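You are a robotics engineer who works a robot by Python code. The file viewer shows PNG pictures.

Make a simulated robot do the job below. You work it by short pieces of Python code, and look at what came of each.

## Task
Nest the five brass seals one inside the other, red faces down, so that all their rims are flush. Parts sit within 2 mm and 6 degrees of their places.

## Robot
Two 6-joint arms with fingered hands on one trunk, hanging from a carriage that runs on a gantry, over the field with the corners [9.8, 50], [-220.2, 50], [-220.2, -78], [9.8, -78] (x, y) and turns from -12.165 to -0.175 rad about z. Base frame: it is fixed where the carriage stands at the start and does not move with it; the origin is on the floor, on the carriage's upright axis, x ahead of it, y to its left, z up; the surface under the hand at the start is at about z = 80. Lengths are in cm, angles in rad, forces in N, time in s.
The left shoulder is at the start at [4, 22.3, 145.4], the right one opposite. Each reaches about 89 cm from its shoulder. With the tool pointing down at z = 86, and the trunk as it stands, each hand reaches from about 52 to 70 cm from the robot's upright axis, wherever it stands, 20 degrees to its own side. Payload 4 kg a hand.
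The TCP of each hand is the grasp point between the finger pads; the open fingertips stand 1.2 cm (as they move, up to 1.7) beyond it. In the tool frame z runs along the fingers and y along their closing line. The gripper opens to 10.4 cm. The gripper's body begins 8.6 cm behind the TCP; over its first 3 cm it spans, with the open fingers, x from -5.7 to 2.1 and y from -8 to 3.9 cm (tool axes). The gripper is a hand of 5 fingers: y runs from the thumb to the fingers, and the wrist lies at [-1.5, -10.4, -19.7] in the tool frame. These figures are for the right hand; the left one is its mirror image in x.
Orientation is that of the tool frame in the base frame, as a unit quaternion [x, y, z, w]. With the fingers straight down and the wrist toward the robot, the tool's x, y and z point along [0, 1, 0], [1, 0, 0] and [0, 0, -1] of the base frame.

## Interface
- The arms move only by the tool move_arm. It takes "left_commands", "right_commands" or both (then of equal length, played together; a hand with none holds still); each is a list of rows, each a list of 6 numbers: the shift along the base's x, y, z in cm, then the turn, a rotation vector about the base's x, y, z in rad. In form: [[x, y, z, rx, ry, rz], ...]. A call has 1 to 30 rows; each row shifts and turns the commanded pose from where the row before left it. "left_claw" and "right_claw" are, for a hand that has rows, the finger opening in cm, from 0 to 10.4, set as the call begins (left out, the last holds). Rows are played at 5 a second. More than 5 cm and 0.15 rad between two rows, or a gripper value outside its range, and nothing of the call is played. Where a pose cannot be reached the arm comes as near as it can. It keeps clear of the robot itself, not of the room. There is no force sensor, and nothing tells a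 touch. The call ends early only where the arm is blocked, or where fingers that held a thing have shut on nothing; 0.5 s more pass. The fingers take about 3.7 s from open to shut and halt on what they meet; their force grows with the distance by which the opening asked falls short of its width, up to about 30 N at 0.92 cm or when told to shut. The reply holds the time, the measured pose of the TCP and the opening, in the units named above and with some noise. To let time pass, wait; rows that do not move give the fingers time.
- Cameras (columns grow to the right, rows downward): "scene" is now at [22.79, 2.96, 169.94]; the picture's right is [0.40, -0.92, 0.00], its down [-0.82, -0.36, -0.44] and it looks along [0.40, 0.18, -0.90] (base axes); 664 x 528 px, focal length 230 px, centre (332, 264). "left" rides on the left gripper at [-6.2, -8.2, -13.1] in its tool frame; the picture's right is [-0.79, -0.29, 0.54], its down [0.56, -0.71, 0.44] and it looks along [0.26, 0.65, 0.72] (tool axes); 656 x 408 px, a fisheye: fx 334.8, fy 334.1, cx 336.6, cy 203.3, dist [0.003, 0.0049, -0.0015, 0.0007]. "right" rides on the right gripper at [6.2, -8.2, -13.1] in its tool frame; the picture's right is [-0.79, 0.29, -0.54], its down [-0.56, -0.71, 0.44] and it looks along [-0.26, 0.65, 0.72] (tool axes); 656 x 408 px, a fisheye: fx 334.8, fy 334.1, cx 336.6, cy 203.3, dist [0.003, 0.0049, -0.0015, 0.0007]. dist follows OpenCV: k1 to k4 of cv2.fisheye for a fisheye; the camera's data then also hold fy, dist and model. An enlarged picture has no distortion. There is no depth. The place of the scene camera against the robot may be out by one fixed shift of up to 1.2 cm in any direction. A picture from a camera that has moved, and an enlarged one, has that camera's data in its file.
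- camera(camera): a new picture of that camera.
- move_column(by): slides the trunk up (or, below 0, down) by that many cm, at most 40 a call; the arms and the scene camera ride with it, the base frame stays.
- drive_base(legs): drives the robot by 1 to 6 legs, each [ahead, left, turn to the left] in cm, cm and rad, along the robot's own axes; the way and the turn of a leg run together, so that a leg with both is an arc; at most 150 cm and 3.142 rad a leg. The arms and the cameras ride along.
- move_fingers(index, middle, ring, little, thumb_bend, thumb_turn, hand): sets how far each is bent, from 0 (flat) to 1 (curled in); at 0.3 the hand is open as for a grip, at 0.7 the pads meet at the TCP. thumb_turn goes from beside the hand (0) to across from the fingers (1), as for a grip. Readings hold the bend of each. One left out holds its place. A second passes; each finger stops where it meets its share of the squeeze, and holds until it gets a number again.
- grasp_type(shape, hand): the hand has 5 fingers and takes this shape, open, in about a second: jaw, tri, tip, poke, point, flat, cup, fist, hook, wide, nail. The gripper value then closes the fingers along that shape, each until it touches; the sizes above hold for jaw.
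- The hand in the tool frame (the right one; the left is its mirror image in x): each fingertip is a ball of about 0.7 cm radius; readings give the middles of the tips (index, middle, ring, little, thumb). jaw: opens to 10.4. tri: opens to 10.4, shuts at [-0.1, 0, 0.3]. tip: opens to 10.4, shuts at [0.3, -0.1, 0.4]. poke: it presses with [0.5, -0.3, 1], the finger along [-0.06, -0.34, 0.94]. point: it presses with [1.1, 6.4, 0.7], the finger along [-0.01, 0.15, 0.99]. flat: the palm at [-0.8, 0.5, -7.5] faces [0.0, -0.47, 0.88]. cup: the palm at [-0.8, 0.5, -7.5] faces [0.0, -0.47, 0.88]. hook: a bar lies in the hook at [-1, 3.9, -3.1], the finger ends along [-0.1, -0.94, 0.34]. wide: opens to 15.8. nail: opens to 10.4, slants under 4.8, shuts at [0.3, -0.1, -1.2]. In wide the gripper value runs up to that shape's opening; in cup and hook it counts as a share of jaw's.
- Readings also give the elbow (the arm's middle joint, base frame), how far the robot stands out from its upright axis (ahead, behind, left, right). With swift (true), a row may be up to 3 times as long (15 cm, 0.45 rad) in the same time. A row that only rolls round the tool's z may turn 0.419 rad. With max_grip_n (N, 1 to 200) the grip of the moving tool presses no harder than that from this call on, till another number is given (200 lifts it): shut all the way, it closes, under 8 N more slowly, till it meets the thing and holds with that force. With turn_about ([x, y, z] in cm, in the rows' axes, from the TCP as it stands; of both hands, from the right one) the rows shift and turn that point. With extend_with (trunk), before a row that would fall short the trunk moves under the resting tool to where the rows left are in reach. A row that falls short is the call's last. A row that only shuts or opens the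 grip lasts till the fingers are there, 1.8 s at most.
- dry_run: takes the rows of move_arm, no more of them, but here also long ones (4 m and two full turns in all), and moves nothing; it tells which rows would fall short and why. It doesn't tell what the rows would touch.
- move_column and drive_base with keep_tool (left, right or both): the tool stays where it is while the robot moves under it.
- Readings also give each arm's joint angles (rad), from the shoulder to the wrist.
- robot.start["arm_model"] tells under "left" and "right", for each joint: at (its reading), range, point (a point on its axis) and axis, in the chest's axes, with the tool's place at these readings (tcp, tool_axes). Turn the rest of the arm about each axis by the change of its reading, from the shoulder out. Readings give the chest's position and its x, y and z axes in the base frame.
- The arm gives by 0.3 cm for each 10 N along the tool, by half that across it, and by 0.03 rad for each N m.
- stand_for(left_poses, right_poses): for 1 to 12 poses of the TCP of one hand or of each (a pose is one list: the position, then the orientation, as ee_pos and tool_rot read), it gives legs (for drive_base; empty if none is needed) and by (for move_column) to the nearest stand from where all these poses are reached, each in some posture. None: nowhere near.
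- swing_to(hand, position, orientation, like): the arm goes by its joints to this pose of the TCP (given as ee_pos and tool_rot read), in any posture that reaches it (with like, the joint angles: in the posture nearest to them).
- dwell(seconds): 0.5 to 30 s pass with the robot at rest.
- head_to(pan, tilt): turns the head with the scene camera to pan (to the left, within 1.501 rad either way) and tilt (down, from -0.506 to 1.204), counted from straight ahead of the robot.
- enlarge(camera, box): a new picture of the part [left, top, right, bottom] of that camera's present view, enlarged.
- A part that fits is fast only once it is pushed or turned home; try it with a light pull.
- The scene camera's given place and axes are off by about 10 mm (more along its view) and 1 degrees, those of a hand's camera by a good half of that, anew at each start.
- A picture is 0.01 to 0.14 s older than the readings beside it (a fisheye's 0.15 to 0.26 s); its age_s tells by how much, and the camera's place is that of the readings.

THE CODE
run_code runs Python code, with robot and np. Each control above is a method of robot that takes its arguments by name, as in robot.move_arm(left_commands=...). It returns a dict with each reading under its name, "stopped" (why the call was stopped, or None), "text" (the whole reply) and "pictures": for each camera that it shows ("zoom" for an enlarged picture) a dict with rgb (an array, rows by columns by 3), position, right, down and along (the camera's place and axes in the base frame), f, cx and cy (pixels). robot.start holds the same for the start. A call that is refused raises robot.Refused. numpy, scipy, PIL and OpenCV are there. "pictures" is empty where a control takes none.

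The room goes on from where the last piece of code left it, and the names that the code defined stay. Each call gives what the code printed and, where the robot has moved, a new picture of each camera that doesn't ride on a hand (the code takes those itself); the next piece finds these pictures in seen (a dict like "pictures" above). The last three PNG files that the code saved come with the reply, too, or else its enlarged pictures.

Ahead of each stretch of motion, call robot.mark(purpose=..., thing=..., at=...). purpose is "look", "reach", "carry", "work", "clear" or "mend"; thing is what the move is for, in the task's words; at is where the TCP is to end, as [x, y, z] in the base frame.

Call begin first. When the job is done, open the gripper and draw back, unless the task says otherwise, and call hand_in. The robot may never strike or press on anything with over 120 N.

Request:
begin()

```text
The code runs in /workdir/runs/start0.
time: 0.0
left_ee_pos: [54.07, 26.52, 110.33]
left_tool_rot: [0.707, 0.707, 0.0, 0.0]
left_grip_width: 10.34
left_shape: jaw
left_bend: [0.3, 0.3, 0.3, 0.3, 0.3, 0.98]
left_fingertips: [[-1.14, 5.8, 0.27], [1.04, 5.94, 0.38], [3.12, 5.93, 0.14], [5.57, 5.41, -1.81], [0.02, -5.88, 0.21]]
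left_joint angles: [0.311, -0.021, 0.0, 1.918, -0.021, -1.585, -0.007]
left_elbow: [17.16, 21.59, 113.77]
right_ee_pos: [59.24, -18.75, 101.01]
right_tool_rot: [0.707, 0.707, 0.0, 0.0]
right_grip_width: 10.35
right_shape: jaw
right_bend: [0.3, 0.3, 0.3, 0.3, 0.3, 0.98]
right_fingertips: [[1.14, 5.8, 0.24], [-0.95, 5.91, 0.43], [-3.03, 5.95, 0.0], [-5.5, 5.5, -1.84], [0.0, -5.96, 0.25]]
right_joint angles: [0.349, -0.209, 0.0, 1.508, -0.213, -1.213, 0.014]
right_elbow: [18.57, -15.34, 114.57]
trunk travel left (down, up): [-62.7, 17.3]
robot x, y, heading: [-0.14, -0.04, 0.002]
stands out: [66.9, 9.4, 32.7, 28.9]
chest position: [0.05, -0.01, 145.33]
chest axes: [[1.0, 0.0, 0.0], [0.0, 1.0, 0.0], [0.0, 0.0, 1.0]]
head pan, tilt: [0.41, 1.115]
at 0 s; pictures: scene
```

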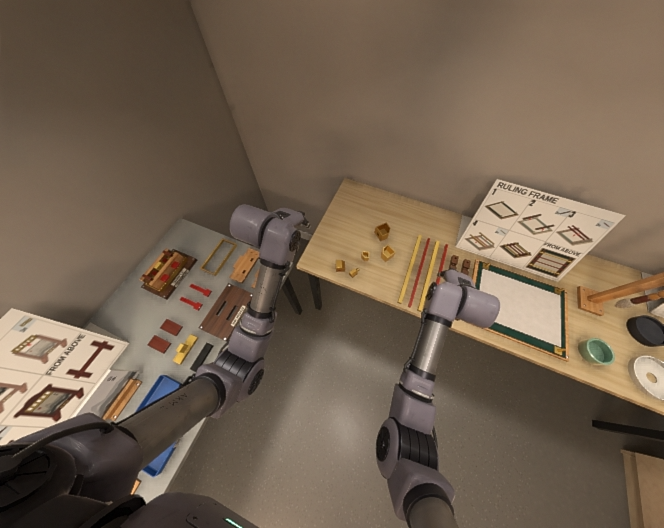

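```python
from PIL import Image
import cv2
def sv(p,name):
    Image.fromarray(np.asarray(p['rgb']).astype(np.uint8)).save(name)
r=robot.enlarge(camera='scene',box=[320,205,410,290])
z=r['pictures']['zoom']
print({k:(v if k!='rgb' else v.shape) for k,v in z.items()})
sv(z,'z0.png')
z0=z
for c in ['left','right']:
    r=robot.camera(camera=c)
    p=r['pictures'][c]; sv(p,c+'.png')
    print({k:(v if k!='rgb' else v.shape) for k,v in p.items()})
print(robot.start.keys())
print(robot.start['arm_model'])
```

```text
{'position': array([ 22.79,   2.96, 169.94]), 'right': array([ 0.3985, -0.9171,  0.    ]), 'down': array([-0.8233, -0.3578, -0.4406]), 'along': array([ 0.4041,  0.1756, -0.8977]), 'f': 1431.1, 'cx': 127.0, 'cy': 366.5, 'age_s': 0.026, 'rgb': (528, 664, 3)}
{'position': array([ 45.72,  20.44, 123.39]), 'right': array([-0.2886, -0.7889, -0.5427]), 'down': array([-0.7061,  0.5582, -0.4359]), 'along': array([ 0.6467,  0.2574, -0.718 ]), 'f': 334.8, 'cx': 336.6, 'cy': 203.3, 'fy': 334.1, 'dist': array([ 0.003 ,  0.0049, -0.0015,  0.0007]), 'model': 'fisheye', 'age_s': 0.231, 'rgb': (408, 656, 3)}
{'position': array([ 51.25, -12.5 , 114.13]), 'right': array([ 0.2866, -0.7903,  0.5416]), 'down': array([-0.7066, -0.5562, -0.4376]), 'along': array([ 0.6471, -0.2571, -0.7178]), 'f': 334.8, 'cx': 336.6, 'cy': 203.3, 'fy': 334.1, 'dist': array([ 0.003 ,  0.0049, -0.0015,  0.0007]), 'model': 'fisheye', 'age_s': 0.196, 'rgb': (408, 656, 3)}
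dict_keys(['stopped', 'text', 'time', 'left_ee_pos', 'left_tool_rot', 'left_grip_width', 'left_shape', 'left_bend', 'left_fingertips', 'left_joint angles', 'left_elbow', 'right_ee_pos', 'right_tool_rot', 'right_grip_width', 'right_shape', 'right_bend', 'right_fingertips', 'right_joint angles', 'right_elbow', 'trunk travel left (down, up)', 'robot x, y, heading', 'stands out', 'chest position', 'chest axes', 'head pan, tilt', 'pictures', 'arm_model'])
{'left': {'at': [0.31154, -0.02147, 0.0, 1.91847, -0.02025, -1.58406, -0.00733], 'range': [[-1.15192, 2.96706], [-0.40143, 2.56563], [0.0, 0.0], [0.03491, 2.51327], [-2.86234, 2.86234], [-2.00713, 2.00713], [-3.00197, 3.00197]], 'point': [[4.0, 15.24, 0.0], [4.0, 22.3, 0.0], [7.16, 22.08, -9.82], [17.42, 21.56, -31.82], [27.09, 21.57, -28.16], [43.66, 27.98, -15.32], [46.97, 27.98, -19.72]], 'axis': [[0.0, -1.0, 0.0], [0.9519, 0.0, 0.3065], [0.0, 0.0, 0.0], [-0.0066, -0.9998, 0.0204], [-0.7905, -0.0073, -0.6124], [0.0058, -1.0, 0.0044], [-0.6018, 0.0, 0.7986]], 'slides': [False, False, False, False, False, False, False], 'tcp': [54.1, 26.48, -35.05], 'tool_axes': [[0.0, 1.0, 0.0], [1.0, 0.0, 0.0], [0.0, 0.0, -1.0]]}, 'right': {'at': [0.34889, -0.20892, 0.0, 1.50866, -0.21293, -1.21318, 0.01379], 'range': [[-1.15192, 2.96706], [-0.40143, 2.56563], [0.0, 0.0], [0.03491, 2.51327], [-2.86234, 2.86234], [-2.00713, 2.00713], [-3.00197, 3.00197]], 'point': [[4.0, -15.23, 0.0], [4.0, -22.3, 0.0], [7.45, -20.16, -9.49], [18.35, -15.16, -30.6], [28.66, -14.41, -30.63], [48.87, -20.4, -24.61], [52.18, -20.4, -29.01]], 'axis': [[0.0, -1.0, 0.0], [-0.9398, 0.0, -0.3419], [0.0, 0.0, 0.0], [0.0709, -0.9783, -0.1948], [0.9587, 0.0129, 0.2842], [0.011, -0.9999, 0.008], [0.6018, 0.0002, -0.7986]], 'slides': [False, False, False, False, False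, False, False], 'tcp': [59.31, -18.89, -44.34], 'tool_axes': [[-0.0001, 1.0, 0.0003], [1.0, 0.0001, 0.0], [0.0, 0.0003, -1.0]]}}
at 0 s; pictures: z0.png, left.png, right.png
```

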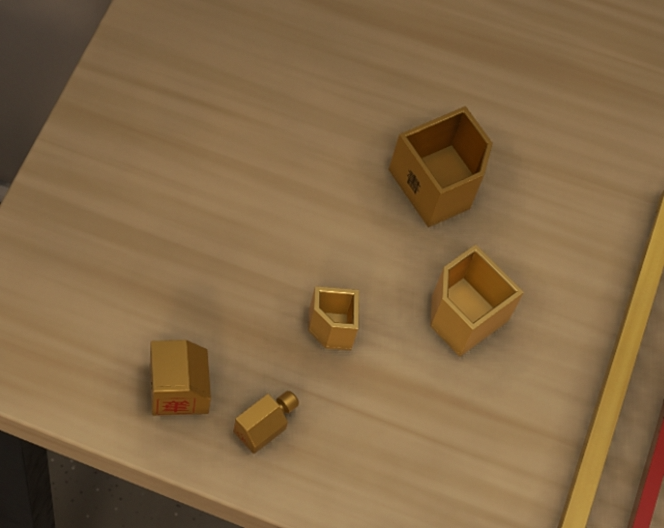

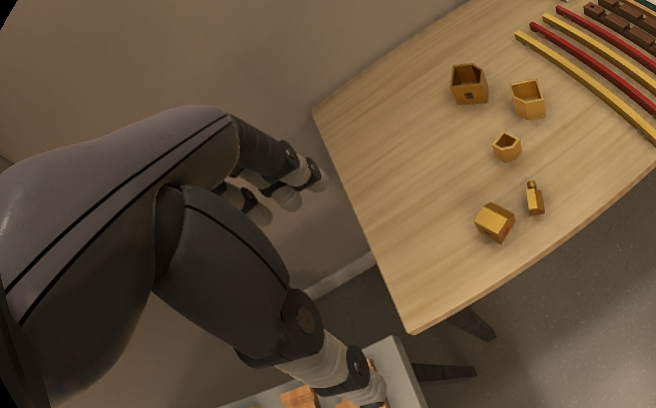

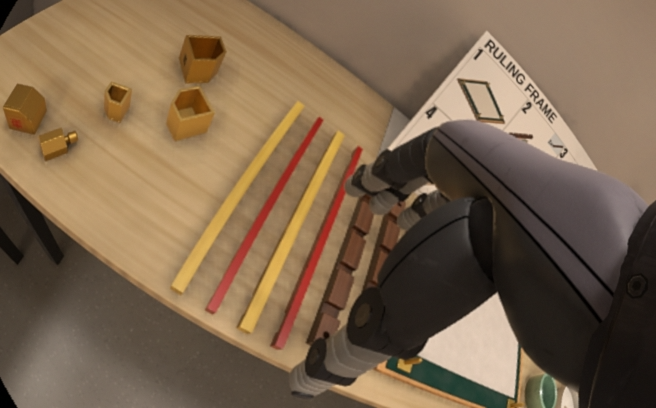

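```python
def enl(cam,box,name=None):
    r=robot.enlarge(camera=cam,box=[int(b) for b in box])
    z=r['pictures']['zoom']
    if name: sv(z,name)
    return z
zl=enl('left',[430,50,570,135],'a.png')
zl2=enl('left',[455,120,580,250],'b.png')
zr=enl('right',[90,20,250,150],'c.png')
for z in (zl,zl2,zr): print({k:(v if k!='rgb' else v.shape) for k,v in z.items()})
```

```text
{'position': array([ 45.72,  20.44, 123.39]), 'right': array([-0.2886, -0.7889, -0.5427]), 'down': array([-0.7061,  0.5582, -0.4359]), 'along': array([ 0.6467,  0.2574, -0.718 ]), 'f': 1049.5, 'cx': -304.9, 'cy': 755.7, 'age_s': 0.231, 'rgb': (656, 656, 3)}
{'position': array([ 45.72,  20.44, 123.39]), 'right': array([-0.2886, -0.7889, -0.5427]), 'down': array([-0.7061,  0.5582, -0.4359]), 'along': array([ 0.6467,  0.2574, -0.718 ]), 'f': 1213.5, 'cx': -448.5, 'cy': 413.3, 'age_s': 0.231, 'rgb': (656, 656, 3)}
{'position': array([ 51.25, -12.5 , 114.13]), 'right': array([ 0.2866, -0.7903,  0.5416]), 'down': array([-0.7066, -0.5562, -0.4376]), 'along': array([ 0.6471, -0.2571, -0.7178]), 'f': 849.2, 'cx': 882.4, 'cy': 726.2, 'age_s': 0.196, 'rgb': (656, 656, 3)}
at 0 s; pictures: a.png, b.png, c.png
```

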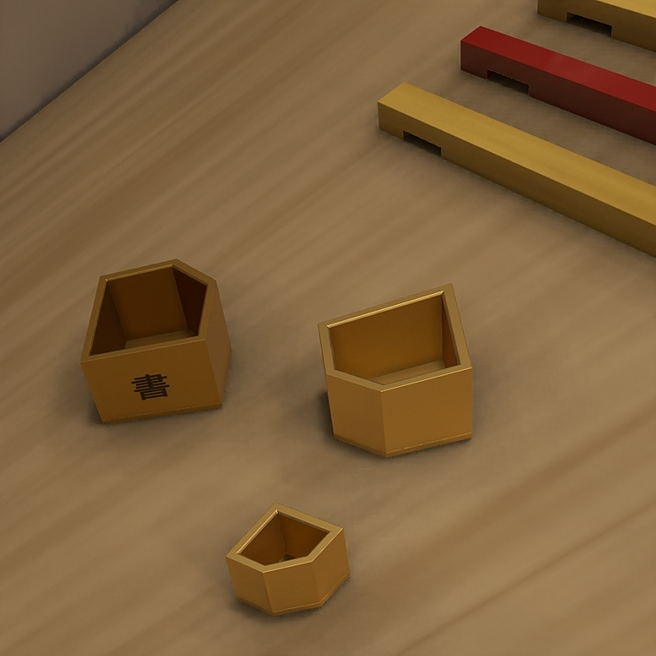

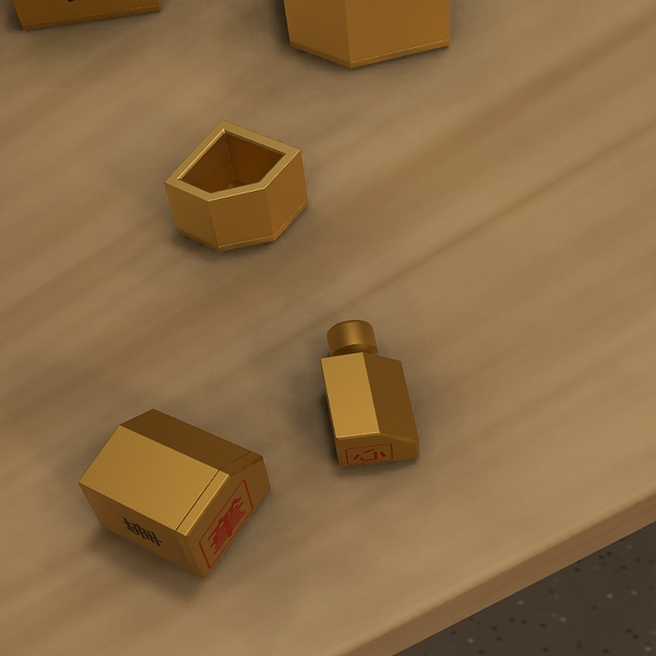

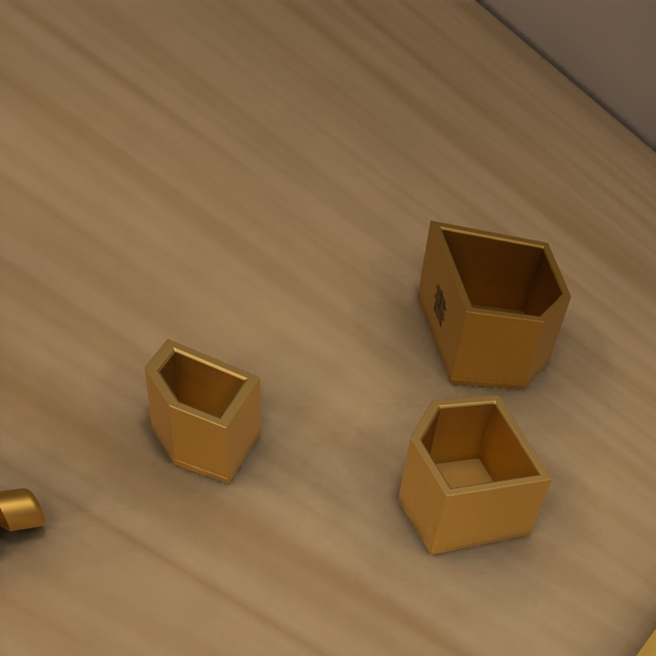

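```python
S1=enl('scene',[366,215,406,265],'a.png')
S2=enl('scene',[328,244,378,284],'b.png')
R2=enl('right',[0,70,100,170],'c.png')
for z in (S1,S2,R2): print({k:(v if k!='rgb' else v.shape) for k,v in z.items()})
```

```text
{'position': array([ 22.79,   2.96, 169.94]), 'right': array([ 0.3985, -0.9171,  0.    ]), 'down': array([-0.8233, -0.3578, -0.4406]), 'along': array([ 0.4041,  0.1756, -0.8977]), 'f': 2432.9, 'cx': -238.2, 'cy': 517.4, 'age_s': 0.026, 'rgb': (528, 664, 3)}
{'position': array([ 22.79,   2.96, 169.94]), 'right': array([ 0.3985, -0.9171,  0.    ]), 'down': array([-0.8233, -0.3578, -0.4406]), 'along': array([ 0.4041,  0.1756, -0.8977]), 'f': 3041.2, 'cx': 54.8, 'cy': 264.0, 'age_s': 0.026, 'rgb': (528, 664, 3)}
{'position': array([ 51.25, -12.5 , 114.13]), 'right': array([ 0.2866, -0.7903,  0.5416]), 'down': array([-0.7066, -0.5562, -0.4376]), 'along': array([ 0.6471, -0.2571, -0.7178]), 'f': 769.6, 'cx': 1313.2, 'cy': 634.9, 'age_s': 0.196, 'rgb': (656, 656, 3)}
at 0 s; pictures: a.png, b.png, c.png
```

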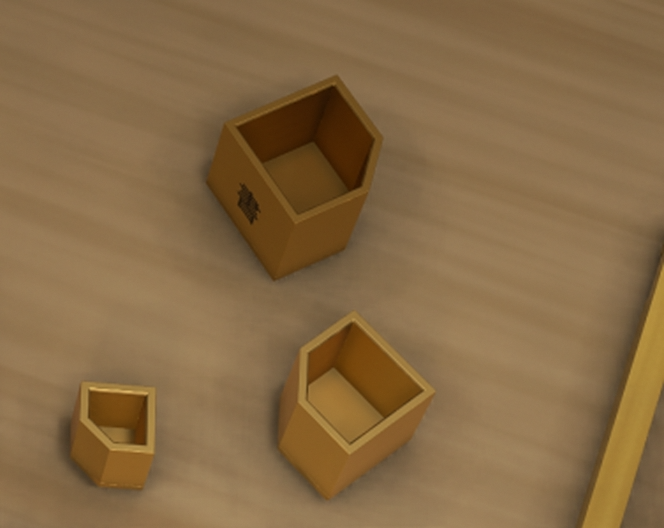

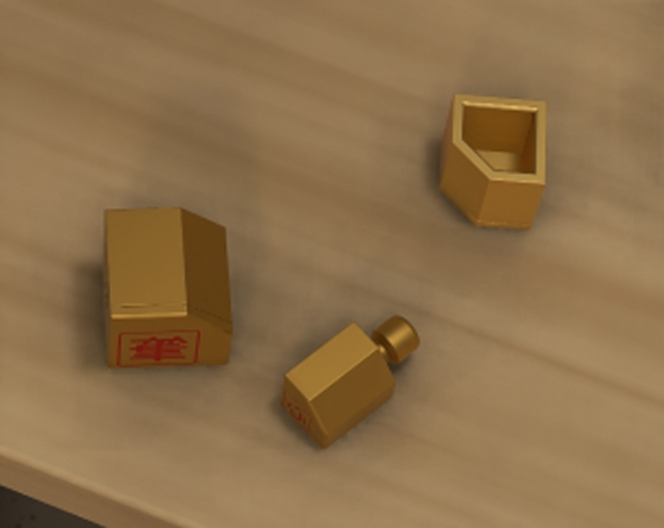

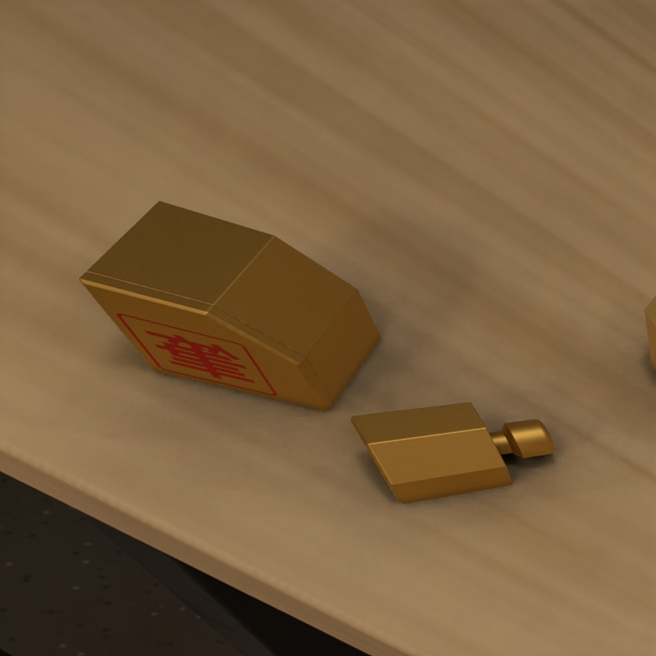

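```python
from scipy.spatial.transform import Rotation as Rot
from scipy.optimize import least_squares
np.set_printoptions(precision=3,suppress=True,linewidth=160)
def camR(p):
    M=np.array([p['right'],p['down'],p['along']]).T
    u,s,vt=np.linalg.svd(M); return u@vt
def ray(p,uv):
    d=camR(p)@np.array([(uv[0]-p['cx'])/p['f'],(uv[1]-p['cy'])/p.get('fy',p['f']),1]); return d/np.linalg.norm(d)
def tri(obs):
    A=np.zeros((3,3));b=np.zeros(3)
    for p,uv in obs:
        d=ray(p,uv);M=np.eye(3)-np.outer(d,d);A+=M;b+=M@p['position']
    X=np.linalg.solve(A,b)
    return X,[np.linalg.norm(np.cross(X-p['position'],ray(p,uv))) for p,uv in obs]
def onz(p,uv,z):
    d=ray(p,uv);return p['position']+d*(z-p['position'][2])/d[2]
pts={'A':[[(225,123),(100,275),(431,221)],[(337,74),(177,259),(548,241)],[(383,137),(217,281),(570,294)],[(367,192),(206,340),(544,320)],[(295,222),(81,361),(467,310)]]}
for nm,S,L,R in [('A',[(225,123),(337,74),(383,137),(367,192),(295,222)],[(81,361),(100,275),(177,259),(217,281),(206,340)],[(431,221),(548,241),(570,294),(544,320),(467,310)]),
 ('Ab',[(206,180),(274,281)],[(102,423),(221,407)],[(419,295),(449,383)]),
 ('B',[(355,311),(436,391),(349,453),(298,402),(300,347)],[(318,323),(452,283),(472,367),(382,391),(326,374)],[(499,396),(551,479),(447,494),(411,441),(435,400)]),
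 ('Bb',[(328,500),(279,445)],[(471,439),(387,457)],[(432,554),(399,497)]),
 ('D',[(81,382),(156,387),(154,452),(110,450),(79,419)],[(276,503),(344,528),(315,561),(264,572),(226,557)],[(168,339),(260,376),(227,425),(170,406),(146,370)])]:
    Xs=[]
    for s,l,r in zip(S,L,R):
        X,e=tri([(S1,s),(zl,l),(zr,r)]);Xs.append(X);print(nm,X,np.array(e),tri([(zl,l),(zr,r)])[0])
    Xs=np.array(Xs);print(np.linalg.norm(Xs-np.roll(Xs,-1,0),axis=1))
```

```text
A [87.611  8.113 83.899] [1.269 0.4   0.9  ] [88.395  7.612 83.69 ]
A [91.616  4.472 84.257] [1.216 0.3   0.94 ] [92.573  3.946 83.911]
A [89.135  1.737 84.315] [1.135 0.222 0.933] [90.028  1.205 83.962]
A [86.314  1.509 84.232] [1.186 0.227 0.983] [87.195  0.962 83.888]
A [83.843  3.835 83.998] [1.192 0.288 0.948] [84.559  3.312 83.771]
[5.424 3.693 2.831 3.401 5.702]
Ab [87.874  8.217 79.214] [1.314 0.381 0.963] [88.658  7.709 78.986]
Ab [83.964  3.876 79.269] [1.206 0.311 0.921] [84.709  3.384 79.016]
[5.843 5.843]
B [81.031  0.288 83.54 ] [1.155 0.251 0.926] [81.796 -0.233 83.256]
B [78.503 -3.811 83.739] [1.072 0.165 0.933] [79.242 -4.36  83.401]
B [74.586 -1.468 83.509] [1.148 0.252 0.972] [75.193 -1.996 83.322]
B [76.16   1.09  83.261] [1.187 0.333 0.9  ] [76.752  0.561 83.11 ]
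B [78.613  1.79  83.367] [1.213 0.289 0.983] [79.276  1.255 83.172]
[4.82  4.57  3.014 2.553 2.852]
Bb [74.762 -1.477 79.03 ] [1.134 0.261 0.984] [75.339 -1.972 78.857]
Bb [76.294  1.178 79.178] [1.14  0.308 0.967] [76.826  0.679 79.048]
[3.069 3.069]
D [72.689  8.4   84.951] [2.103 1.15  1.104] [73.152  7.3   85.039]
D [73.481  6.128 83.347] [1.405 1.647 1.646] [73.371  5.314 83.394]
D [73.31   6.436 80.334] [0.855 0.254 1.069] [73.757  6.273 80.372]
D [73.142  8.239 80.369] [1.251 0.666 0.614] [73.861  8.139 80.389]
D [73.545  9.456 81.507] [1.515 1.148 0.537] [74.343  9.136 81.551]
[2.891 3.034 1.811 1.714 3.702]
at 0 s; pictures: none, as the robot has not moved
```

```python
def proj(p,X,corr=None):
    R=camR(p);t=np.array(p['position'],float)
    if corr is not None:
        t=t+R@corr[:3];R=R@Rot.from_rotvec(corr[3:6]).as_matrix()
    Y=(np.atleast_2d(X)-t)@R
    if p.get('model')=='fisheye':
        r=np.hypot(Y[:,0],Y[:,1]);th=np.arctan2(r,Y[:,2]);k=p['dist']
        td=th*(1+k[0]*th**2+k[1]*th**4+k[2]*th**6+k[3]*th**8)
        return np.c_[p['cx']+p['f']*td*Y[:,0]/r,p['cy']+p['fy']*td*Y[:,1]/r]
    return np.c_[p['cx']+p['f']*Y[:,0]/Y[:,2],p['cy']+p['f']*Y[:,1]/Y[:,2]]
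def pent(a,b,c):  # full sizes; vertex 0 opposite the cut, ccw
    return np.array([[-a/2,-b/2],[a/2,-b/2],[a/2,b/2-c],[a/2-c,b/2],[-a/2,b/2]])
for nm,p,uvs,zz in [('D',zl,[(276,503),(344,528),(315,561),(264,572),(226,557)],82.4),('D',zr,[(168,339),(260,376),(227,425),(170,406),(146,370)],82.4),('D',S1,[(81,382),(156,387),(154,452),(110,450),(79,419)],82.4)]:
    Xs=np.array([onz(p,u,zz) for u in uvs]);print(nm,Xs[:,:2].round(2).tolist(),np.linalg.norm(Xs-np.roll(Xs,-1,0),axis=1))
# lying ones
for nm,l,r in [('C red top-left',(185,537),(80,279)),('C red top mid',(229,476),(209,313)),('C red cham low',(262,457),(298,364)),('C red bot r',(270,488),(329,410)),('C red bot l',(204,577),(155,372)),
 ('C open top-left',(78,483),(160,201)),('C open top mid',(119,425),(274,236)),('C open cham low',(154,409),(358,290)),
 ('E red top l',(335,438),(351,416)),('E red top mid',(381,434),(367,445)),('E red cham low',(417,443),(390,484)),('E red bot r',(419,459),(402,503)),('E knob top l',(321,358),(471,403)),('E knob top mid',(364,352),(487,428)),('E knob cham low',(401,361),(506,466))]:
    X,e=tri([(zl2,l),(R2,r)]);print(nm,X,np.array(e))
```

```text
D [[75.2, 6.37], [72.28, 5.42], [71.71, 7.08], [72.61, 8.71], [74.3, 9.3]] [3.068 1.76  1.854 1.791 3.07 ]
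D [[74.97, 9.05], [75.99, 6.23], [73.14, 5.3], [72.45, 6.89], [73.21, 8.41]] [2.995 2.995 1.735 1.694 1.871]
D [[73.14, 10.5], [74.15, 7.58], [71.26, 6.65], [70.63, 8.32], [71.48, 9.97]] [3.083 3.035 1.784 1.854 1.742]
C red top-left [62.772 16.599 82.214] [0.327 0.327]
C red top mid [63.8   14.348 82.241] [0.34 0.34]
C red cham low [64.387 12.961 80.822] [0.326 0.326]
C red bot r [64.448 13.005 78.26 ] [0.394 0.394]
C red bot l [62.812 16.573 78.171] [0.303 0.303]
C open top-left [66.25  18.216 82.25 ] [0.278 0.278]
C open top mid [67.251 15.963 82.334] [0.258 0.258]
C open cham low [67.889 14.54  80.82 ] [0.288 0.288]
E red top l [63.806 10.866 80.601] [0.342 0.342]
E red top mid [63.188  9.79  80.595] [0.367 0.367]
E red cham low [62.759  8.97  79.576] [0.378 0.378]
E red bot r [62.764  8.964 78.352] [0.411 0.411]
E knob top l [66.402  9.414 80.673] [0.323 0.323]
E knob top mid [65.827  8.356 80.706] [0.361 0.361]
E knob cham low [65.365  7.49  79.69 ] [0.37 0.37]
at 0 s; pictures: none, as the robot has not moved
```

```python
# labelled points: (seal, vertex, top?)
OBS=[]
def add(p,cam,seal,top,d):
    for v,uv in d.items(): OBS.append((p,cam,seal,v,top,np.array(uv,float)))
add(S1,'s','A',1,{0:(225,123),4:(337,74),3:(383,137),2:(367,192),1:(295,222)});add(S1,'s','A',0,{0:(206,180),1:(274,281),2:(346,250)})
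add(zl,'l','A',1,{0:(81,361),4:(100,275),3:(177,259),2:(217,281),1:(206,340)});add(zl,'l','A',0,{0:(102,423),1:(221,407)})
add(zr,'r','A',1,{0:(431,221),4:(548,241),3:(570,294),2:(544,320),1:(467,310)});add(zr,'r','A',0,{0:(419,295),1:(449,383),2:(527,388)})
add(S1,'s','B',1,{1:(355,311),0:(436,391),4:(349,453),3:(298,402),2:(300,347)});add(S1,'s','B',0,{4:(328,500),3:(279,445)})
add(zl,'l','B',1,{1:(318,323),0:(452,283),4:(472,367),3:(382,391),2:(326,374)});add(zl,'l','B',0,{4:(471,439),3:(387,457),2:(335,440)})
add(zr,'r','B',1,{1:(499,396),0:(551,479),4:(447,494),3:(411,441),2:(435,400)});add(zr,'r','B',0,{4:(432,554),3:(399,497),0:(530,534)})
add(S1,'s','D',1,{1:(81,382),0:(156,387),4:(154,452),3:(110,450),2:(79,419)})
add(S2,'s','D',1,{1:(455,94),0:(548,100),4:(545,183),3:(489,179),2:(452,141)});add(S2,'s','D',0,{4:(531,229),3:(477,227),2:(440,187)})
add(zl,'l','D',1,{0:(276,503),4:(344,528),3:(315,561),2:(264,572),1:(226,557)});add(zl,'l','D',0,{1:(236,598),2:(273,615),3:(322,605),4:(350,573)})
add(zr,'r','D',1,{1:(168,339),0:(260,376),4:(227,425),3:(170,406),2:(146,370)});add(zr,'r','D',0,{3:(174,463),4:(230,483),0:(260,432)})
# lying: seen from the red face the order is clockwise
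add(zl2,'l','C',0,{1:(185,537),2:(229,476),3:(262,457),4:(270,488),0:(204,577)});add(zl2,'l','C',1,{1:(78,483),2:(119,425),3:(154,409)})
add(R2,'r','C',0,{1:(80,279),2:(209,313),3:(298,364),4:(329,410),0:(155,372)});add(R2,'r','C',1,{1:(160,201),2:(274,236),3:(358,290),4:(381,338)})
add(S2,'s','C',0,{1:(109,318),2:(188,317),3:(233,334),4:(230,364),0:(108,366)});add(S2,'s','C',1,{1:(104,209),2:(181,208),3:(226,226)})
add(zl2,'l','E',0,{1:(335,438),2:(381,434),3:(417,443),4:(419,459),0:(340,467)});add(zl2,'l','E',1,{1:(321,358),2:(364,352),3:(401,361)})
add(R2,'r','E',0,{1:(351,416),2:(367,445),3:(390,484),4:(402,503)});add(R2,'r','E',1,{1:(471,403),2:(487,428),3:(506,466),4:(512,484)})
add(S2,'s','E',0,{1:(284,375),2:(307,401)});add(S2,'s','E',1,{1:(354,322),2:(377,347)})
def TT(R,t):
    T=np.eye(4);T[:3,:3]=R;T[:3,3]=t;return T
def ap(T,X): return np.asarray(X)@T[:3,:3].T+T[:3,3]
def Rz(a): return Rot.from_rotvec([0,0,a]).as_matrix()
def Ry(a): return Rot.from_rotvec([0,a,0]).as_matrix()
def Rx(a): return Rot.from_rotvec([a,0,0]).as_matrix()
names='ABCDE'
LY=np.array([[0,0,1],[0,-1,0],[1,0,0]],float) # local x up, local z along +x
def pose(n,x,y,yaw,zt,a):
    if n in 'CE': return TT(Rz(yaw)@LY,[x,y,zt+a/2])
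    return TT(Rz(yaw),[x,y,zt])
x0=np.r_[[88.5,3.5,-2.3,5.6,5.6,2.0,4.7],[78.5,-1,1.02,4.7,4.7,1.8,4.3],[63.6,14.8,.43,3.9,3.9,1.5,3.8],[74,7,1.9,3,3,1.25,3.4],[63.3,9.9,-.5,2.1,2.1,1,3.0],79,np.zeros(18)]
def unpack(x):
    S={n:x[7*i:7*i+7] for i,n in enumerate(names)};return S,x[35],{c:x[36+6*i:42+6*i] for i,c in enumerate('slr')}
def res(x):
    S,zt,C=unpack(x);r=[]
    for p,cam,n,v,top,uv in OBS:
        s=S[n];X=ap(pose(n,*s[:3],zt,s[3]),np.r_[pent(*s[3:6])[v],s[6]*top])
        r+=list((proj(p,X,C[cam])[0]-uv-0.5)/1.0)
    for c,sp,sr in [('s',1.0,.012),('l',.4,.007),('r',.4,.007)]: r+=list(C[c][:3]/sp)+list(C[c][3:]/sr)
    return np.array(r)
o=least_squares(res,x0,loss='soft_l1');S,zt,C=unpack(o.x)
for n in names: print(n,S[n],np.degrees(S[n][2]))
print(zt,C,np.sqrt(np.mean(o.fun**2)),np.abs(o.fun).max())
cov=np.linalg.inv(o.jac.T@o.jac);print(np.sqrt(np.diag(cov)))
```

```text
A [88.341  3.934 -2.283  5.749  5.688  2.067  4.619] -130.7980104588939
B [78.228 -0.848  1.049  4.832  4.81   1.798  4.183] 60.12517798952177
C [62.929 14.864  0.438  3.951  3.954  1.515  3.798] 25.079205143165456
D [73.342  7.478  1.887  3.074  3.074  1.277  3.352] 108.11052133795825
E [62.662 10.077 -0.494  2.178  2.17   0.981  2.988] -28.294541307668204
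78.78814302170727 {'s': array([ 1.152, -0.989,  0.134, -0.005,  0.002,  0.006]), 'l': array([-0.058,  0.102,  0.531, -0.006,  0.007, -0.01 ]), 'r': array([ 0.125,  0.21 , -0.522, -0.01 , -0.013,  0.   ])} 0.9854864828907413 4.2438897035858645
[0.925 0.411 0.008 0.097 0.096 0.046 0.082 0.784 0.384 0.008 0.08  0.082 0.039 0.077 0.593 0.364 0.007 0.069 0.064 0.03  0.063 0.717 0.359 0.008 0.052 0.054
 0.027 0.062 0.588 0.34  0.008 0.049 0.039 0.023 0.05  0.977 0.505 0.504 0.748 0.004 0.005 0.006 0.345 0.338 0.57  0.004 0.004 0.005 0.338 0.364 0.655 0.005
 0.004 0.005]
at 0 s; pictures: none, as the robot has not moved
```

```python
AM=robot.start['arm_model']
def rodr(a,t):
    K=np.array([[0,-a[2],a[1]],[a[2],0,-a[0]],[-a[1],a[0],0]]);return np.eye(3)+np.sin(t)*K+(1-np.cos(t))*K@K
J6=[0,1,3,4,5,6]
ARM={}
for h in AM:
    m=AM[h];ax=np.array(m['axis'],float)[J6];ax/=np.linalg.norm(ax,axis=1)[:,None]
    ARM[h]=dict(at=np.array(m['at'])[J6],rg=np.array(m['range'])[J6],pt=np.array(m['point'])[J6],ax=ax,tcp=np.array(m['tcp']),R=np.array(m['tool_axes']).T)
def fk(h,q):
    m=ARM[h];R=np.eye(3);t=np.zeros(3);P=[];A=[]
    for i in range(6):
        P.append(R@m['pt'][i]+t);A.append(R@m['ax'][i])
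        Ri=rodr(m['ax'][i],q[i]-m['at'][i]);t=t+R@(m['pt'][i]-Ri@m['pt'][i]);R=R@Ri
    return R@m['R'],R@m['tcp']+t,np.array(P),np.array(A)
def ik(h,Rt,pt,q0,n=60):
    q=np.array(q0,float);rg=ARM[h]['rg']
    for it in range(n):
        R,p,P,A=fk(h,q)
        e=np.r_[pt-p,20*Rot.from_matrix(Rt@R.T).as_rotvec()]
        if np.linalg.norm(e)<0.02:break
        J=np.r_[np.cross(A,p-P).T,20*A.T]
        dq=J.T@np.linalg.solve(J@J.T+0.5*np.eye(6),e)
        dq*=min(1,0.4/np.abs(dq).max());q=np.clip(q+dq,rg[:,0],rg[:,1])
    J=np.r_[np.cross(A,p-P).T,20*A.T]
    return q,np.linalg.norm(e),np.linalg.svd(J)[1][-1],P
def ikw(h,st,Rt,pt,q0,n=60):
    Rc=Rz(st[2]);c=np.array([st[0],st[1],st[3]])
    q,e,s,P=ik(h,Rc.T@Rt,Rc.T@(np.array(pt)-c),q0,n)
    rg=ARM[h]['rg'];return q,e,s,P@Rc.T+c,np.minimum(q-rg[:,0],rg[:,1]-q).min()
R0=np.array([[0,1,0],[1,0,0],[0,0,-1]],float)
d2r=np.pi/180
def tool(psi,tilt=0,lean=0):  # heading of tool y; tilt>0: hand leans to heading psi-90 (left hand: index side down)
    return Rz(psi*d2r)@Rx(tilt*d2r)@Ry(lean*d2r)@R0
print(tool(-65,-30)[:,2],tool(-41,60)[:,2])
KEY=[('Bpick',tool(-120),[78.2,-.8,83.3]),('Bup',tool(-120),[78.2,-.8,91]),('mid',tool(-35),[83,1,91]),('Aup',tool(49),[88.3,3.9,91]),('Ain',tool(49),[88.3,3.9,85]),
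('mid',tool(-10,-10),[77,10,92]),('Cpick',tool(-65,-30),[66,16.2,81]),('mid',tool(-53,15),[77,10,91]),('Cin',tool(-41,60),[88.3,3.9,90]),('Cin',tool(-41,60),[88.3,3.9,85]),
('Dpick',tool(-72),[73.3,7.5,82.5]),('Epick',tool(-118,-30),[65,8.8,80.2])]
def evalst(st,KEY=KEY,h='left',verbose=False):
    q=ARM[h]['at'];mm=9;ss=99;ee=0
    q=ikw(h,st,tool(-50),[72,8,95],q)[0]
    for nm,R,p in KEY:
        q,e,s,P,m=ikw(h,st,R,p,q,25)
        if verbose: print(nm,q,round(e,2),round(s,1),round(m,2),'elbow',P[2].round(0),'w',P[4].round(0),P[5].round(0))
        mm=min(mm,m);ss=min(ss,s);ee=max(ee,e)
        if ee>0.1 and not verbose:break
    return ee,mm,ss
import itertools,time
t=time.time();out=[]
for x,y,hd,z in itertools.product([9],[-30,-20,-10,0,10,20,30],[-.2,-.5,-.8,-1.1],[115,125,135,145]):
    ee,mm,ss=evalst((x,y,hd,z))
    if ee<0.1: out.append((round(mm,2),round(ss,1),x,y,hd,z))
print(time.time()-t)
for o_ in sorted(out,reverse=True)[:40]:print(o_)
```

```text
[-0.453 -0.211 -0.866] [ 0.568  0.654 -0.5  ]
2.171861171722412
at 0 s; pictures: none, as the robot has not moved
```

```python
for st in [(9,0,-.5,125),(9,0,-.8,135),(9,-20,-.5,125)]:
    print(st);evalst(st,verbose=True)
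```

```text
(9, 0, -0.5, 125)
Bpick [ 1.018  0.253  0.528  0.762 -1.706 -1.772] 0.01 1.8 0.3 elbow [ 54.  11. 110.] w [ 85.   7. 103.] [83.  5. 99.]
Bup [ 0.958  0.281  0.889  0.847 -1.926 -1.554] 0.0 4.8 0.08 elbow [ 53.  12. 108.] w [ 85.   7. 111.] [ 83.   5. 106.]
mid [ 0.61   0.256  1.442  0.326 -1.416 -0.132] 0.02 10.8 0.59 elbow [46. 15. 99.] w [ 75.   8. 111.] [ 78.   6. 106.]
Aup [ 0.947  0.07   0.71  -0.581 -1.481  1.302] 0.0 6.0 0.47 elbow [ 50.   6. 107.] w [ 80.  -3. 111.] [ 82.  -0. 106.]
Ain [ 0.945  0.067  0.517 -0.601 -1.32   1.415] 0.0 4.3 0.47 elbow [ 50.   6. 107.] w [ 80.  -3. 105.] [ 82.  -0. 100.]
mid [ 0.273  0.523  1.861  0.424 -1.444  0.516] 0.0 8.0 0.56 elbow [41. 27. 97.] w [ 68.  17. 111.] [ 71.  15. 107.]
Cpick [ 0.125  0.826  1.462  1.601 -1.413 -0.58 ] 0.0 6.7 0.59 elbow [ 41.  37. 102.] w [72. 30. 97.] [71. 26. 94.]
mid [ 0.276  0.509  1.862  0.529 -1.408 -0.359] 0.0 8.0 0.6 elbow [41. 27. 97.] w [ 68.  16. 110.] [ 71.  14. 106.]
Cin [ 0.512  0.027  1.156 -0.831 -0.796 -0.277] 0.01 6.2 0.43 elbow [41.  9. 96.] w [ 70.  -2. 101.] [75. -1. 99.]
Cin [ 0.5    0.038  0.995 -0.966 -0.684 -0.082] 0.01 5.2 0.44 elbow [41. 10. 96.] w [70. -2. 96.] [75. -1. 94.]
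Dpick [ 0.28   0.518  1.628  0.945 -1.403 -0.692] 0.0 9.3 0.6 elbow [41. 27. 97.] w [ 72.  18. 102.] [73. 15. 98.]
Epick [ 0.667  0.336  0.948  0.933 -2.007 -1.346] 4.32 5.0 0.0 elbow [ 48.  17. 101.] w [80. 13. 97.] [77. 11. 93.]
(9, 0, -0.8, 135)
Bpick [-1.152  2.272  1.168  0.66   0.925  0.437] 29.92 5.6 0.0 elbow [ 62.  15. 142.] w [ 88.   4. 126.] [ 87.   0. 122.]
Bup [-1.152  2.261  1.144  0.517  0.965  0.597] 17.62 5.9 0.0 elbow [ 62.  16. 141.] w [ 87.   5. 124.] [ 86.   2. 120.]
mid [-1.152  2.429  1.544  2.737  0.324 -0.136] 7.52 3.9 0.0 elbow [ 61.  10. 143.] w [ 77.   7. 115.] [ 80.   4. 111.]
Aup [-1.152  2.566  1.67   2.862  1.318 -0.211] 44.11 9.1 0.0 elbow [ 60.   6. 144.] w [ 73.   2. 115.] [ 78.  -1. 116.]
Ain [-1.152  2.566  1.454  2.862  1.001 -0.594] 48.95 9.1 0.0 elbow [ 60.   6. 144.] w [ 79.   1. 118.] [ 83.  -1. 118.]
mid [-0.955  1.994  1.753  2.862  0.417 -0.752] 11.04 3.1 0.0 elbow [ 60.  25. 141.] w [ 70.  17. 112.] [ 73.  14. 108.]
Cpick [-0.33   1.034  1.219  2.108 -1.025 -0.988] 0.0 5.2 0.75 elbow [ 47.  35. 117.] w [72. 30. 97.] [71. 26. 94.]
mid [-0.536  1.141  1.846  0.475 -0.603  0.421] 0.01 3.4 0.62 elbow [ 47.  38. 121.] w [ 68.  16. 110.] [ 71.  14. 106.]
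Cin [ 0.2    0.363  1.155 -0.815 -0.785  0.188] 0.0 6.2 0.76 elbow [ 43.  14. 104.] w [ 70.  -2. 101.] [75. -1. 99.]
Cin [ 0.238  0.34   0.93  -1.011 -0.669  0.414] 0.01 5.1 0.74 elbow [ 43.  13. 104.] w [70. -2. 96.] [75. -1. 94.]
Dpick [-0.252  0.909  1.585  1.289 -0.767 -0.646] 0.0 5.7 0.9 elbow [ 46.  33. 114.] w [ 72.  18. 102.] [73. 15. 98.]
Epick [ 0.348  0.622  0.869  1.227 -1.85  -1.463] 0.01 3.9 0.16 elbow [ 51.  18. 110.] w [80. 13. 97.] [76. 11. 93.]
(9, -20, -0.5, 125)
Bpick [ 0.896  0.573  0.594  0.933 -1.859 -1.972] 0.01 1.9 0.15 elbow [ 54.   2. 109.] w [ 85.   7. 103.] [83.  5. 99.]
Bup [ 0.828  0.646  0.937  1.104 -2.007 -1.724] 0.76 4.2 0.0 elbow [ 53.   5. 109.] w [ 85.   7. 111.] [ 83.   5. 106.]
mid [ 0.339  0.814  1.535  0.893 -1.245 -0.139] 0.0 7.2 0.76 elbow [ 45.  14. 104.] w [ 75.   8. 111.] [ 78.   6. 106.]
Aup [ 0.701  0.434  1.066 -0.245 -1.511  1.093] 0.01 8.1 0.5 elbow [ 50.  -0. 103.] w [ 80.  -3. 111.] [ 82.  -0. 106.]
Ain [ 0.668  0.406  0.932 -0.27  -1.36   1.16 ] 0.01 7.4 0.65 elbow [ 49.  -1. 102.] w [ 80.  -3. 105.] [ 82.  -0. 100.]
mid [-0.671  1.745  1.808  1.193 -0.277  0.92 ] 6.16 1.6 0.48 elbow [ 40.  27. 118.] w [ 68.  13. 110.] [ 71.  12. 105.]
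Cpick [ 0.201  1.036  0.873  1.804 -1.627 -1.098] 0.02 3.2 0.38 elbow [ 43.  21. 108.] w [72. 30. 97.] [71. 26. 94.]
mid [-0.743  1.994  1.558  2.862 -0.184 -1.35 ] 2.73 0.3 0.0 elbow [ 48.  21. 132.] w [ 70.  16. 110.] [ 73.  14. 106.]
Cin [-1.152  2.566  1.552  2.862  0.935 -1.486] 15.33 8.9 0.0 elbow [ 56.   1. 134.] w [ 72.   1. 106.] [ 77.  -0. 105.]
Cin [-1.152  2.566  1.504  2.862  0.997 -1.425] 21.72 9.2 0.0 elbow [ 56.   1. 134.] w [ 73.   2. 107.] [ 79.   0. 107.]
Dpick [-1.152  1.976  1.368  0.55   0.618  0.776] 5.22 5.4 0.0 elbow [ 50.  19. 128.] w [ 73.  17. 105.] [ 74.  14. 101.]
Epick [-1.152  2.227  0.922  0.06   1.454  0.814] 22.75 5.3 0.0 elbow [ 54.  12. 131.] w [ 83.  11. 117.] [ 81.   8. 113.]
at 0 s; pictures: none, as the robot has not moved
```

```python
def evalst(st,KEY=KEY,h='left',verbose=False):
    mm=9;ss=99;ee=0
    for nm,R,p in KEY:
        q,e,s,P,m=ikw(h,st,R,p,[.5,.3,1.3,0,-1.4,0],60)
        if verbose: print(nm,q,round(e,2),round(s,1),round(m,2),'elbow',P[2].round(0),'w',P[4].round(0),P[5].round(0))
        mm=min(mm,m);ss=min(ss,s);ee=max(ee,e)
        if ee>0.1 and not verbose:break
    return ee,mm,ss
t=time.time();out=[]
for x,y,hd,z in itertools.product([9],[-10,0,10,20,30,40],[-.5,-.65,-.8,-.95,-1.1,-1.3],[120,125,130,135,140]):
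    ee,mm,ss=evalst((x,y,hd,z),KEY[::-1])
    if ee<0.1: out.append((round(float(mm),2),round(float(ss),1),x,y,hd,z))
print(time.time()-t)
for o_ in sorted(out,reverse=True)[:40]:print(o_)
enl('scene',[440,160,664,440],'a.png');enl('scene',[0,180,340,520],'b.png');
```

```text
3.6386942863464355
(0.32, 2.2, 9, 20, -1.1, 135)
(0.26, 2.6, 9, 10, -0.95, 135)
(0.17, 1.1, 9, 20, -0.95, 130)
(0.16, 2.0, 9, 0, -0.8, 135)
(0.14, 2.8, 9, 20, -0.95, 125)
(0.09, 4.0, 9, 10, -0.8, 130)
(0.03, 3.8, 9, 10, -0.8, 125)
at 0 s; pictures: a.png, b.png
```

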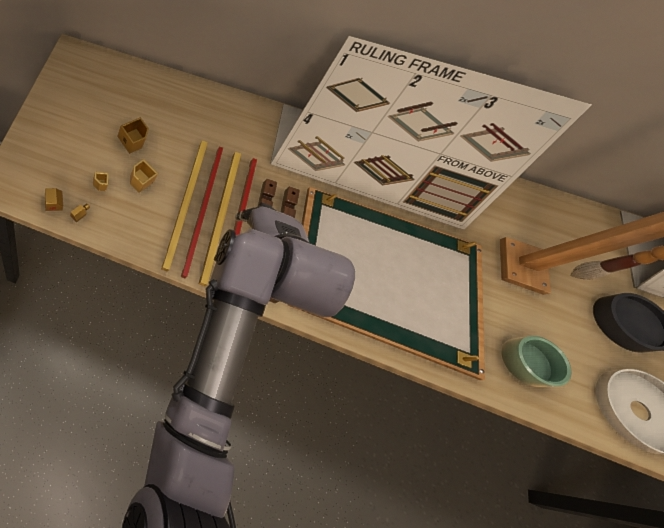

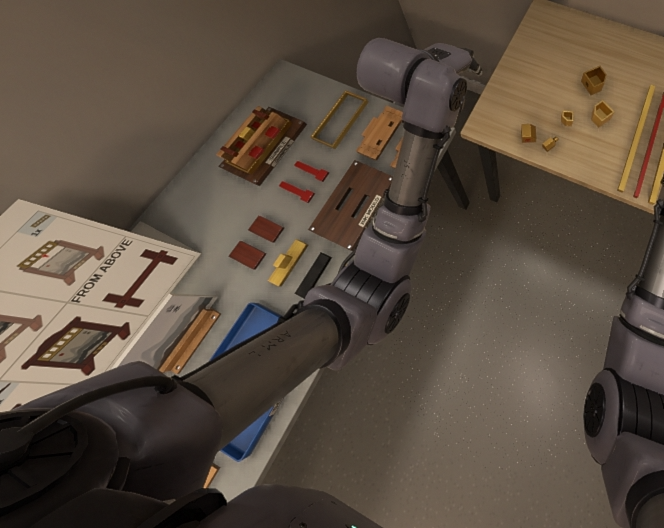

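```python
KEY2=KEY+[('Eup',tool(-118,-30),[65,8.8,85]),('E20',tool(-118,-20),[65,8.8,80]),('E40',tool(-118,-38),[65,8.8,80]),('Ain',tool(49),[88.8,3.9,83.5]),('Cin70',tool(-41,70),[88.3,3.9,85]),('Cin45',tool(-41,45),[88.3,3.9,85])]
out=[]
for x,y,hd,z in itertools.product([9.3],[4,8,12,16,20],[-.8,-.88,-.96,-1.04,-1.12],[126,129,132,135]):
    ee,mm,ss=evalst((x,y,hd,z),KEY2[::-1])
    if ee<0.1: out.append((round(float(mm),2),round(float(ss),1),x,y,hd,z))
for o_ in sorted(out,reverse=True)[:40]:print(o_)
evalst((9.3,12,-.93,132),KEY2,verbose=True)
def q4(R): return Rot.from_matrix(R).as_quat().tolist()
print(robot.stand_for(left_poses=[list(map(float,p))+q4(R) for n,R,p in KEY])['text'])
```

```text
(0.21, 1.9, 9.3, 16, -1.04, 135)
(0.18, 1.5, 9.3, 12, -0.96, 135)
(0.18, 0.0, 9.3, 8, -0.88, 135)
(0.16, 0.8, 9.3, 20, -1.04, 132)
(0.14, 2.0, 9.3, 20, -1.04, 129)
(0.13, 2.5, 9.3, 16, -0.96, 132)
(0.09, 3.0, 9.3, 16, -0.96, 129)
(0.09, 3.0, 9.3, 12, -0.88, 132)
(0.07, 1.3, 9.3, 8, -0.88, 132)
(0.07, 0.0, 9.3, 20, -1.12, 135)
(0.06, 2.3, 9.3, 8, -0.8, 132)
(0.05, 3.0, 9.3, 20, -0.96, 126)
(0.05, 2.1, 9.3, 16, -0.88, 129)
(0.05, 0.0, 9.3, 20, -0.96, 129)
(0.04, 3.8, 9.3, 12, -0.88, 129)
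(0.03, 2.9, 9.3, 4, -0.8, 132)
(0.01, 2.9, 9.3, 12, -0.8, 129)
(0.01, 0.7, 9.3, 12, -0.88, 126)
(0.0, 4.1, 9.3, 16, -0.88, 126)
Bpick [ 0.556  0.59   0.934  1.137 -1.533 -1.513] 0.0 4.7 0.47 elbow [ 55.  19. 109.] w [ 85.   7. 103.] [83.  5. 99.]
Bup [ 0.505  0.684  1.213  1.238 -1.639 -1.299] 0.0 6.2 0.37 elbow [ 56.  23. 110.] w [ 85.   7. 111.] [ 83.   5. 106.]
mid [ 0.181  0.651  1.595  0.437 -1.161  0.358] 0.01 9.0 0.85 elbow [ 51.  28. 106.] w [ 75.   8. 111.] [ 78.   6. 106.]
Aup [ 0.653  0.385  0.926 -0.342 -1.597  1.534] 0.01 7.2 0.41 elbow [ 53.  12. 109.] w [ 80.  -3. 111.] [ 82.  -0. 106.]
Ain [ 0.673  0.353  0.705 -0.376 -1.413  1.621] 0.0 5.5 0.59 elbow [ 53.  11. 109.] w [ 80.  -3. 105.] [ 82.  -0. 100.]
mid [-0.46   1.121  1.965  0.358 -0.955  1.461] 0.0 3.0 0.55 elbow [ 52.  44. 117.] w [ 68.  17. 111.] [ 71.  15. 107.]
Cpick [-0.533  1.169  1.535  2.195 -0.682 -0.768] 0.0 4.9 0.62 elbow [ 52.  44. 119.] w [72. 30. 97.] [71. 26. 94.]
mid [-0.389  1.033  1.95   0.41  -0.89   0.478] 0.0 4.1 0.56 elbow [ 51.  43. 115.] w [ 68.  16. 110.] [ 71.  14. 106.]
Cin [ 0.304  0.312  1.142 -0.842 -0.953  0.165] 0.0 7.3 0.71 elbow [ 46.  18. 102.] w [ 70.  -2. 101.] [75. -1. 99.]
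Cin [ 0.326  0.292  0.94  -0.978 -0.845  0.35 ] 0.01 6.2 0.69 elbow [ 46.  17. 102.] w [70. -2. 96.] [75. -1. 94.]
Dpick [-0.245  0.869  1.725  1.021 -0.799 -0.289] 0.0 6.5 0.79 elbow [ 49.  40. 110.] w [ 72.  18. 102.] [73. 15. 98.]
Epick [ 0.265  0.644  1.124  1.368 -1.79  -1.166] 0.0 5.7 0.22 elbow [ 52.  26. 106.] w [80. 13. 97.] [76. 11. 93.]
Eup [ 0.2    0.738  1.32   1.504 -1.804 -1.017] 0.02 6.5 0.2 elbow [ 53.  30. 108.] w [ 80.  13. 101.] [76. 11. 98.]
E20 [ 0.099  0.712  1.356  1.426 -1.605 -1.163] 0.01 6.9 0.4 elbow [ 51.  31. 106.] w [77. 14. 98.] [74. 12. 94.]
E40 [ 0.438  0.582  0.835  1.259 -1.904 -1.231] 0.0 3.7 0.1 elbow [ 54.  21. 107.] w [82. 12. 95.] [78. 10. 91.]
Ain [ 0.717  0.347  0.576 -0.398 -1.331  1.65 ] 0.0 4.4 0.54 elbow [ 53.  10. 110.] w [ 81.  -3. 103.] [83. -0. 99.]
Cin70 [ 0.357  0.272  0.791 -1.265 -0.856  0.505] 0.0 5.7 0.67 elbow [ 46.  16. 102.] w [69. -3. 93.] [74. -2. 92.]
Cin45 [ 0.301  0.349  1.114 -0.553 -0.884  0.175] 0.01 7.3 0.75 elbow [ 46.  19. 102.] w [ 72.   1. 100.] [76.  1. 97.]
legs: [[9.82, 22.5, 0.0], [0.0, 0.0, -1.047]]
by: -20.0
at 0 s; pictures: scene
```

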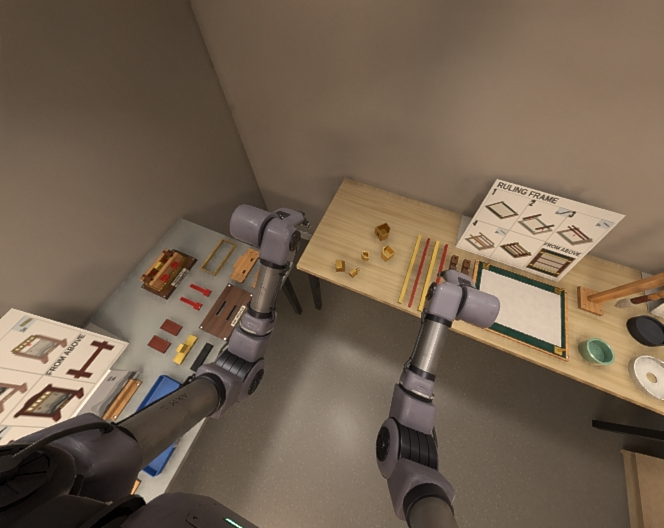

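```python
def sealT(n): s=S[n];return pose(n,*s[:3],zt,s[3])
def cen(n): return ap(sealT(n),[0,0,S[n][6]/2])
def shot(cam,X,rad,full=None,minhalf=20):
    if full is None: full=robot.camera(camera=cam)['pictures'][cam]
    X=np.array(X,float);uv=proj(full,X)[0];d=np.linalg.norm(X-full['position']);hw=max(minhalf,full['f']*rad/d)
    H,W=full['rgb'].shape[:2]
    box=[max(0,uv[0]-hw),max(0,uv[1]-hw),min(W,uv[0]+hw),min(H,uv[1]+hw)]
    if box[2]-box[0]<10 or box[3]-box[1]<10: return None
    z=enl(cam,box);z['cam']=cam;return z
VIEWS=[]
for cam in ['left','right','scene']:
    r=robot.camera(camera=cam);full=r['pictures'][cam];print(r['text'][:300]);print(full['position'])
    for n in names:
        z=shot(cam,cen(n),6,full)
        if z is not None: z['seal']=n;z['vid']=cam+'0';VIEWS.append(z)
def show(r,keys=('time','stopped','left_ee_pos','left_tool_rot','left_grip_width','left_fingertips','left_bend','left_joint angles','robot x, y, heading','chest position')):
    for k in keys: print(k,r.get(k))
th=-0.93;V=np.array([[np.sin(th),-(1-np.cos(th))],[1-np.cos(th),np.sin(th)]])/th
leg=np.linalg.solve(V,[9.2,14]);print(leg)
robot.mark(purpose='reach',thing='second largest brass seal',at=[78.2,-0.8,83.3])
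r=robot.drive_base(legs=[[float(leg[0]),float(leg[1]),th]]);print(r['text'])
```

```text
taken
[ 45.72  20.44 123.39]
taken
[ 51.25 -12.5  114.13]
taken
[ 22.79   2.96 169.94]
[ 2.017 17.254]
time: 2.9
left_ee_pos: [63.06, -12.82, 110.25]
left_tool_rot: [0.947, 0.323, 0.0, 0.0]
left_grip_width: 10.34
left_shape: jaw
left_bend: [0.3, 0.3, 0.3, 0.3, 0.3, 0.98]
left_fingertips: [[-1.14, 5.8, 0.27], [1.04, 5.94, 0.38], [3.12, 5.93, 0.14], [5.57, 5.41, -1.81], [0.02, -5.88, 0.21]]
left_joint angles: [0.312, -0.021, 0.0, 1.918, -0.021, -1.585, -0.007]
left_elbow: [37.05, 13.41, 113.37]
right_ee_pos: [30.21, -44.59, 100.91]
right_tool_rot: [0.946, 0.323, 0.0, 0.0]
right_grip_width: 10.35
right_shape: jaw
right_bend: [0.3, 0.3, 0.3, 0.3, 0.3, 0.98]
right_fingertips: [[1.14, 5.8, 0.24], [-0.95, 5.91, 0.43], [-3.03, 5.95, 0.0], [-5.5, 5.5, -1.84], [0.0, -5.96, 0.25]]
right_joint angles: [0.349, -0.209, 0.0, 1.508, -0.213, -1.213, 0.014]
right_elbow: [8.35, -9.68, 114.85]
trunk travel left (down, up): [-62.7, 17.3]
robot x, y, heading: [9.19, 13.67, -0.916]
stands out: [66.9, 9.4, 32.7, 28.9]
chest position: [8.95, 13.96, 145.31]
chest axes: [[0.6104, -0.7921, -0.0001], [0.7921, 0.6104, 0.0001], [0.0, -0.0001, 1.0]]
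head pan, tilt: [0.41, 1.115]
at 3 s; pictures: scene, 030_zoom.png, 031_zoom.png, 032_zoom.png
```

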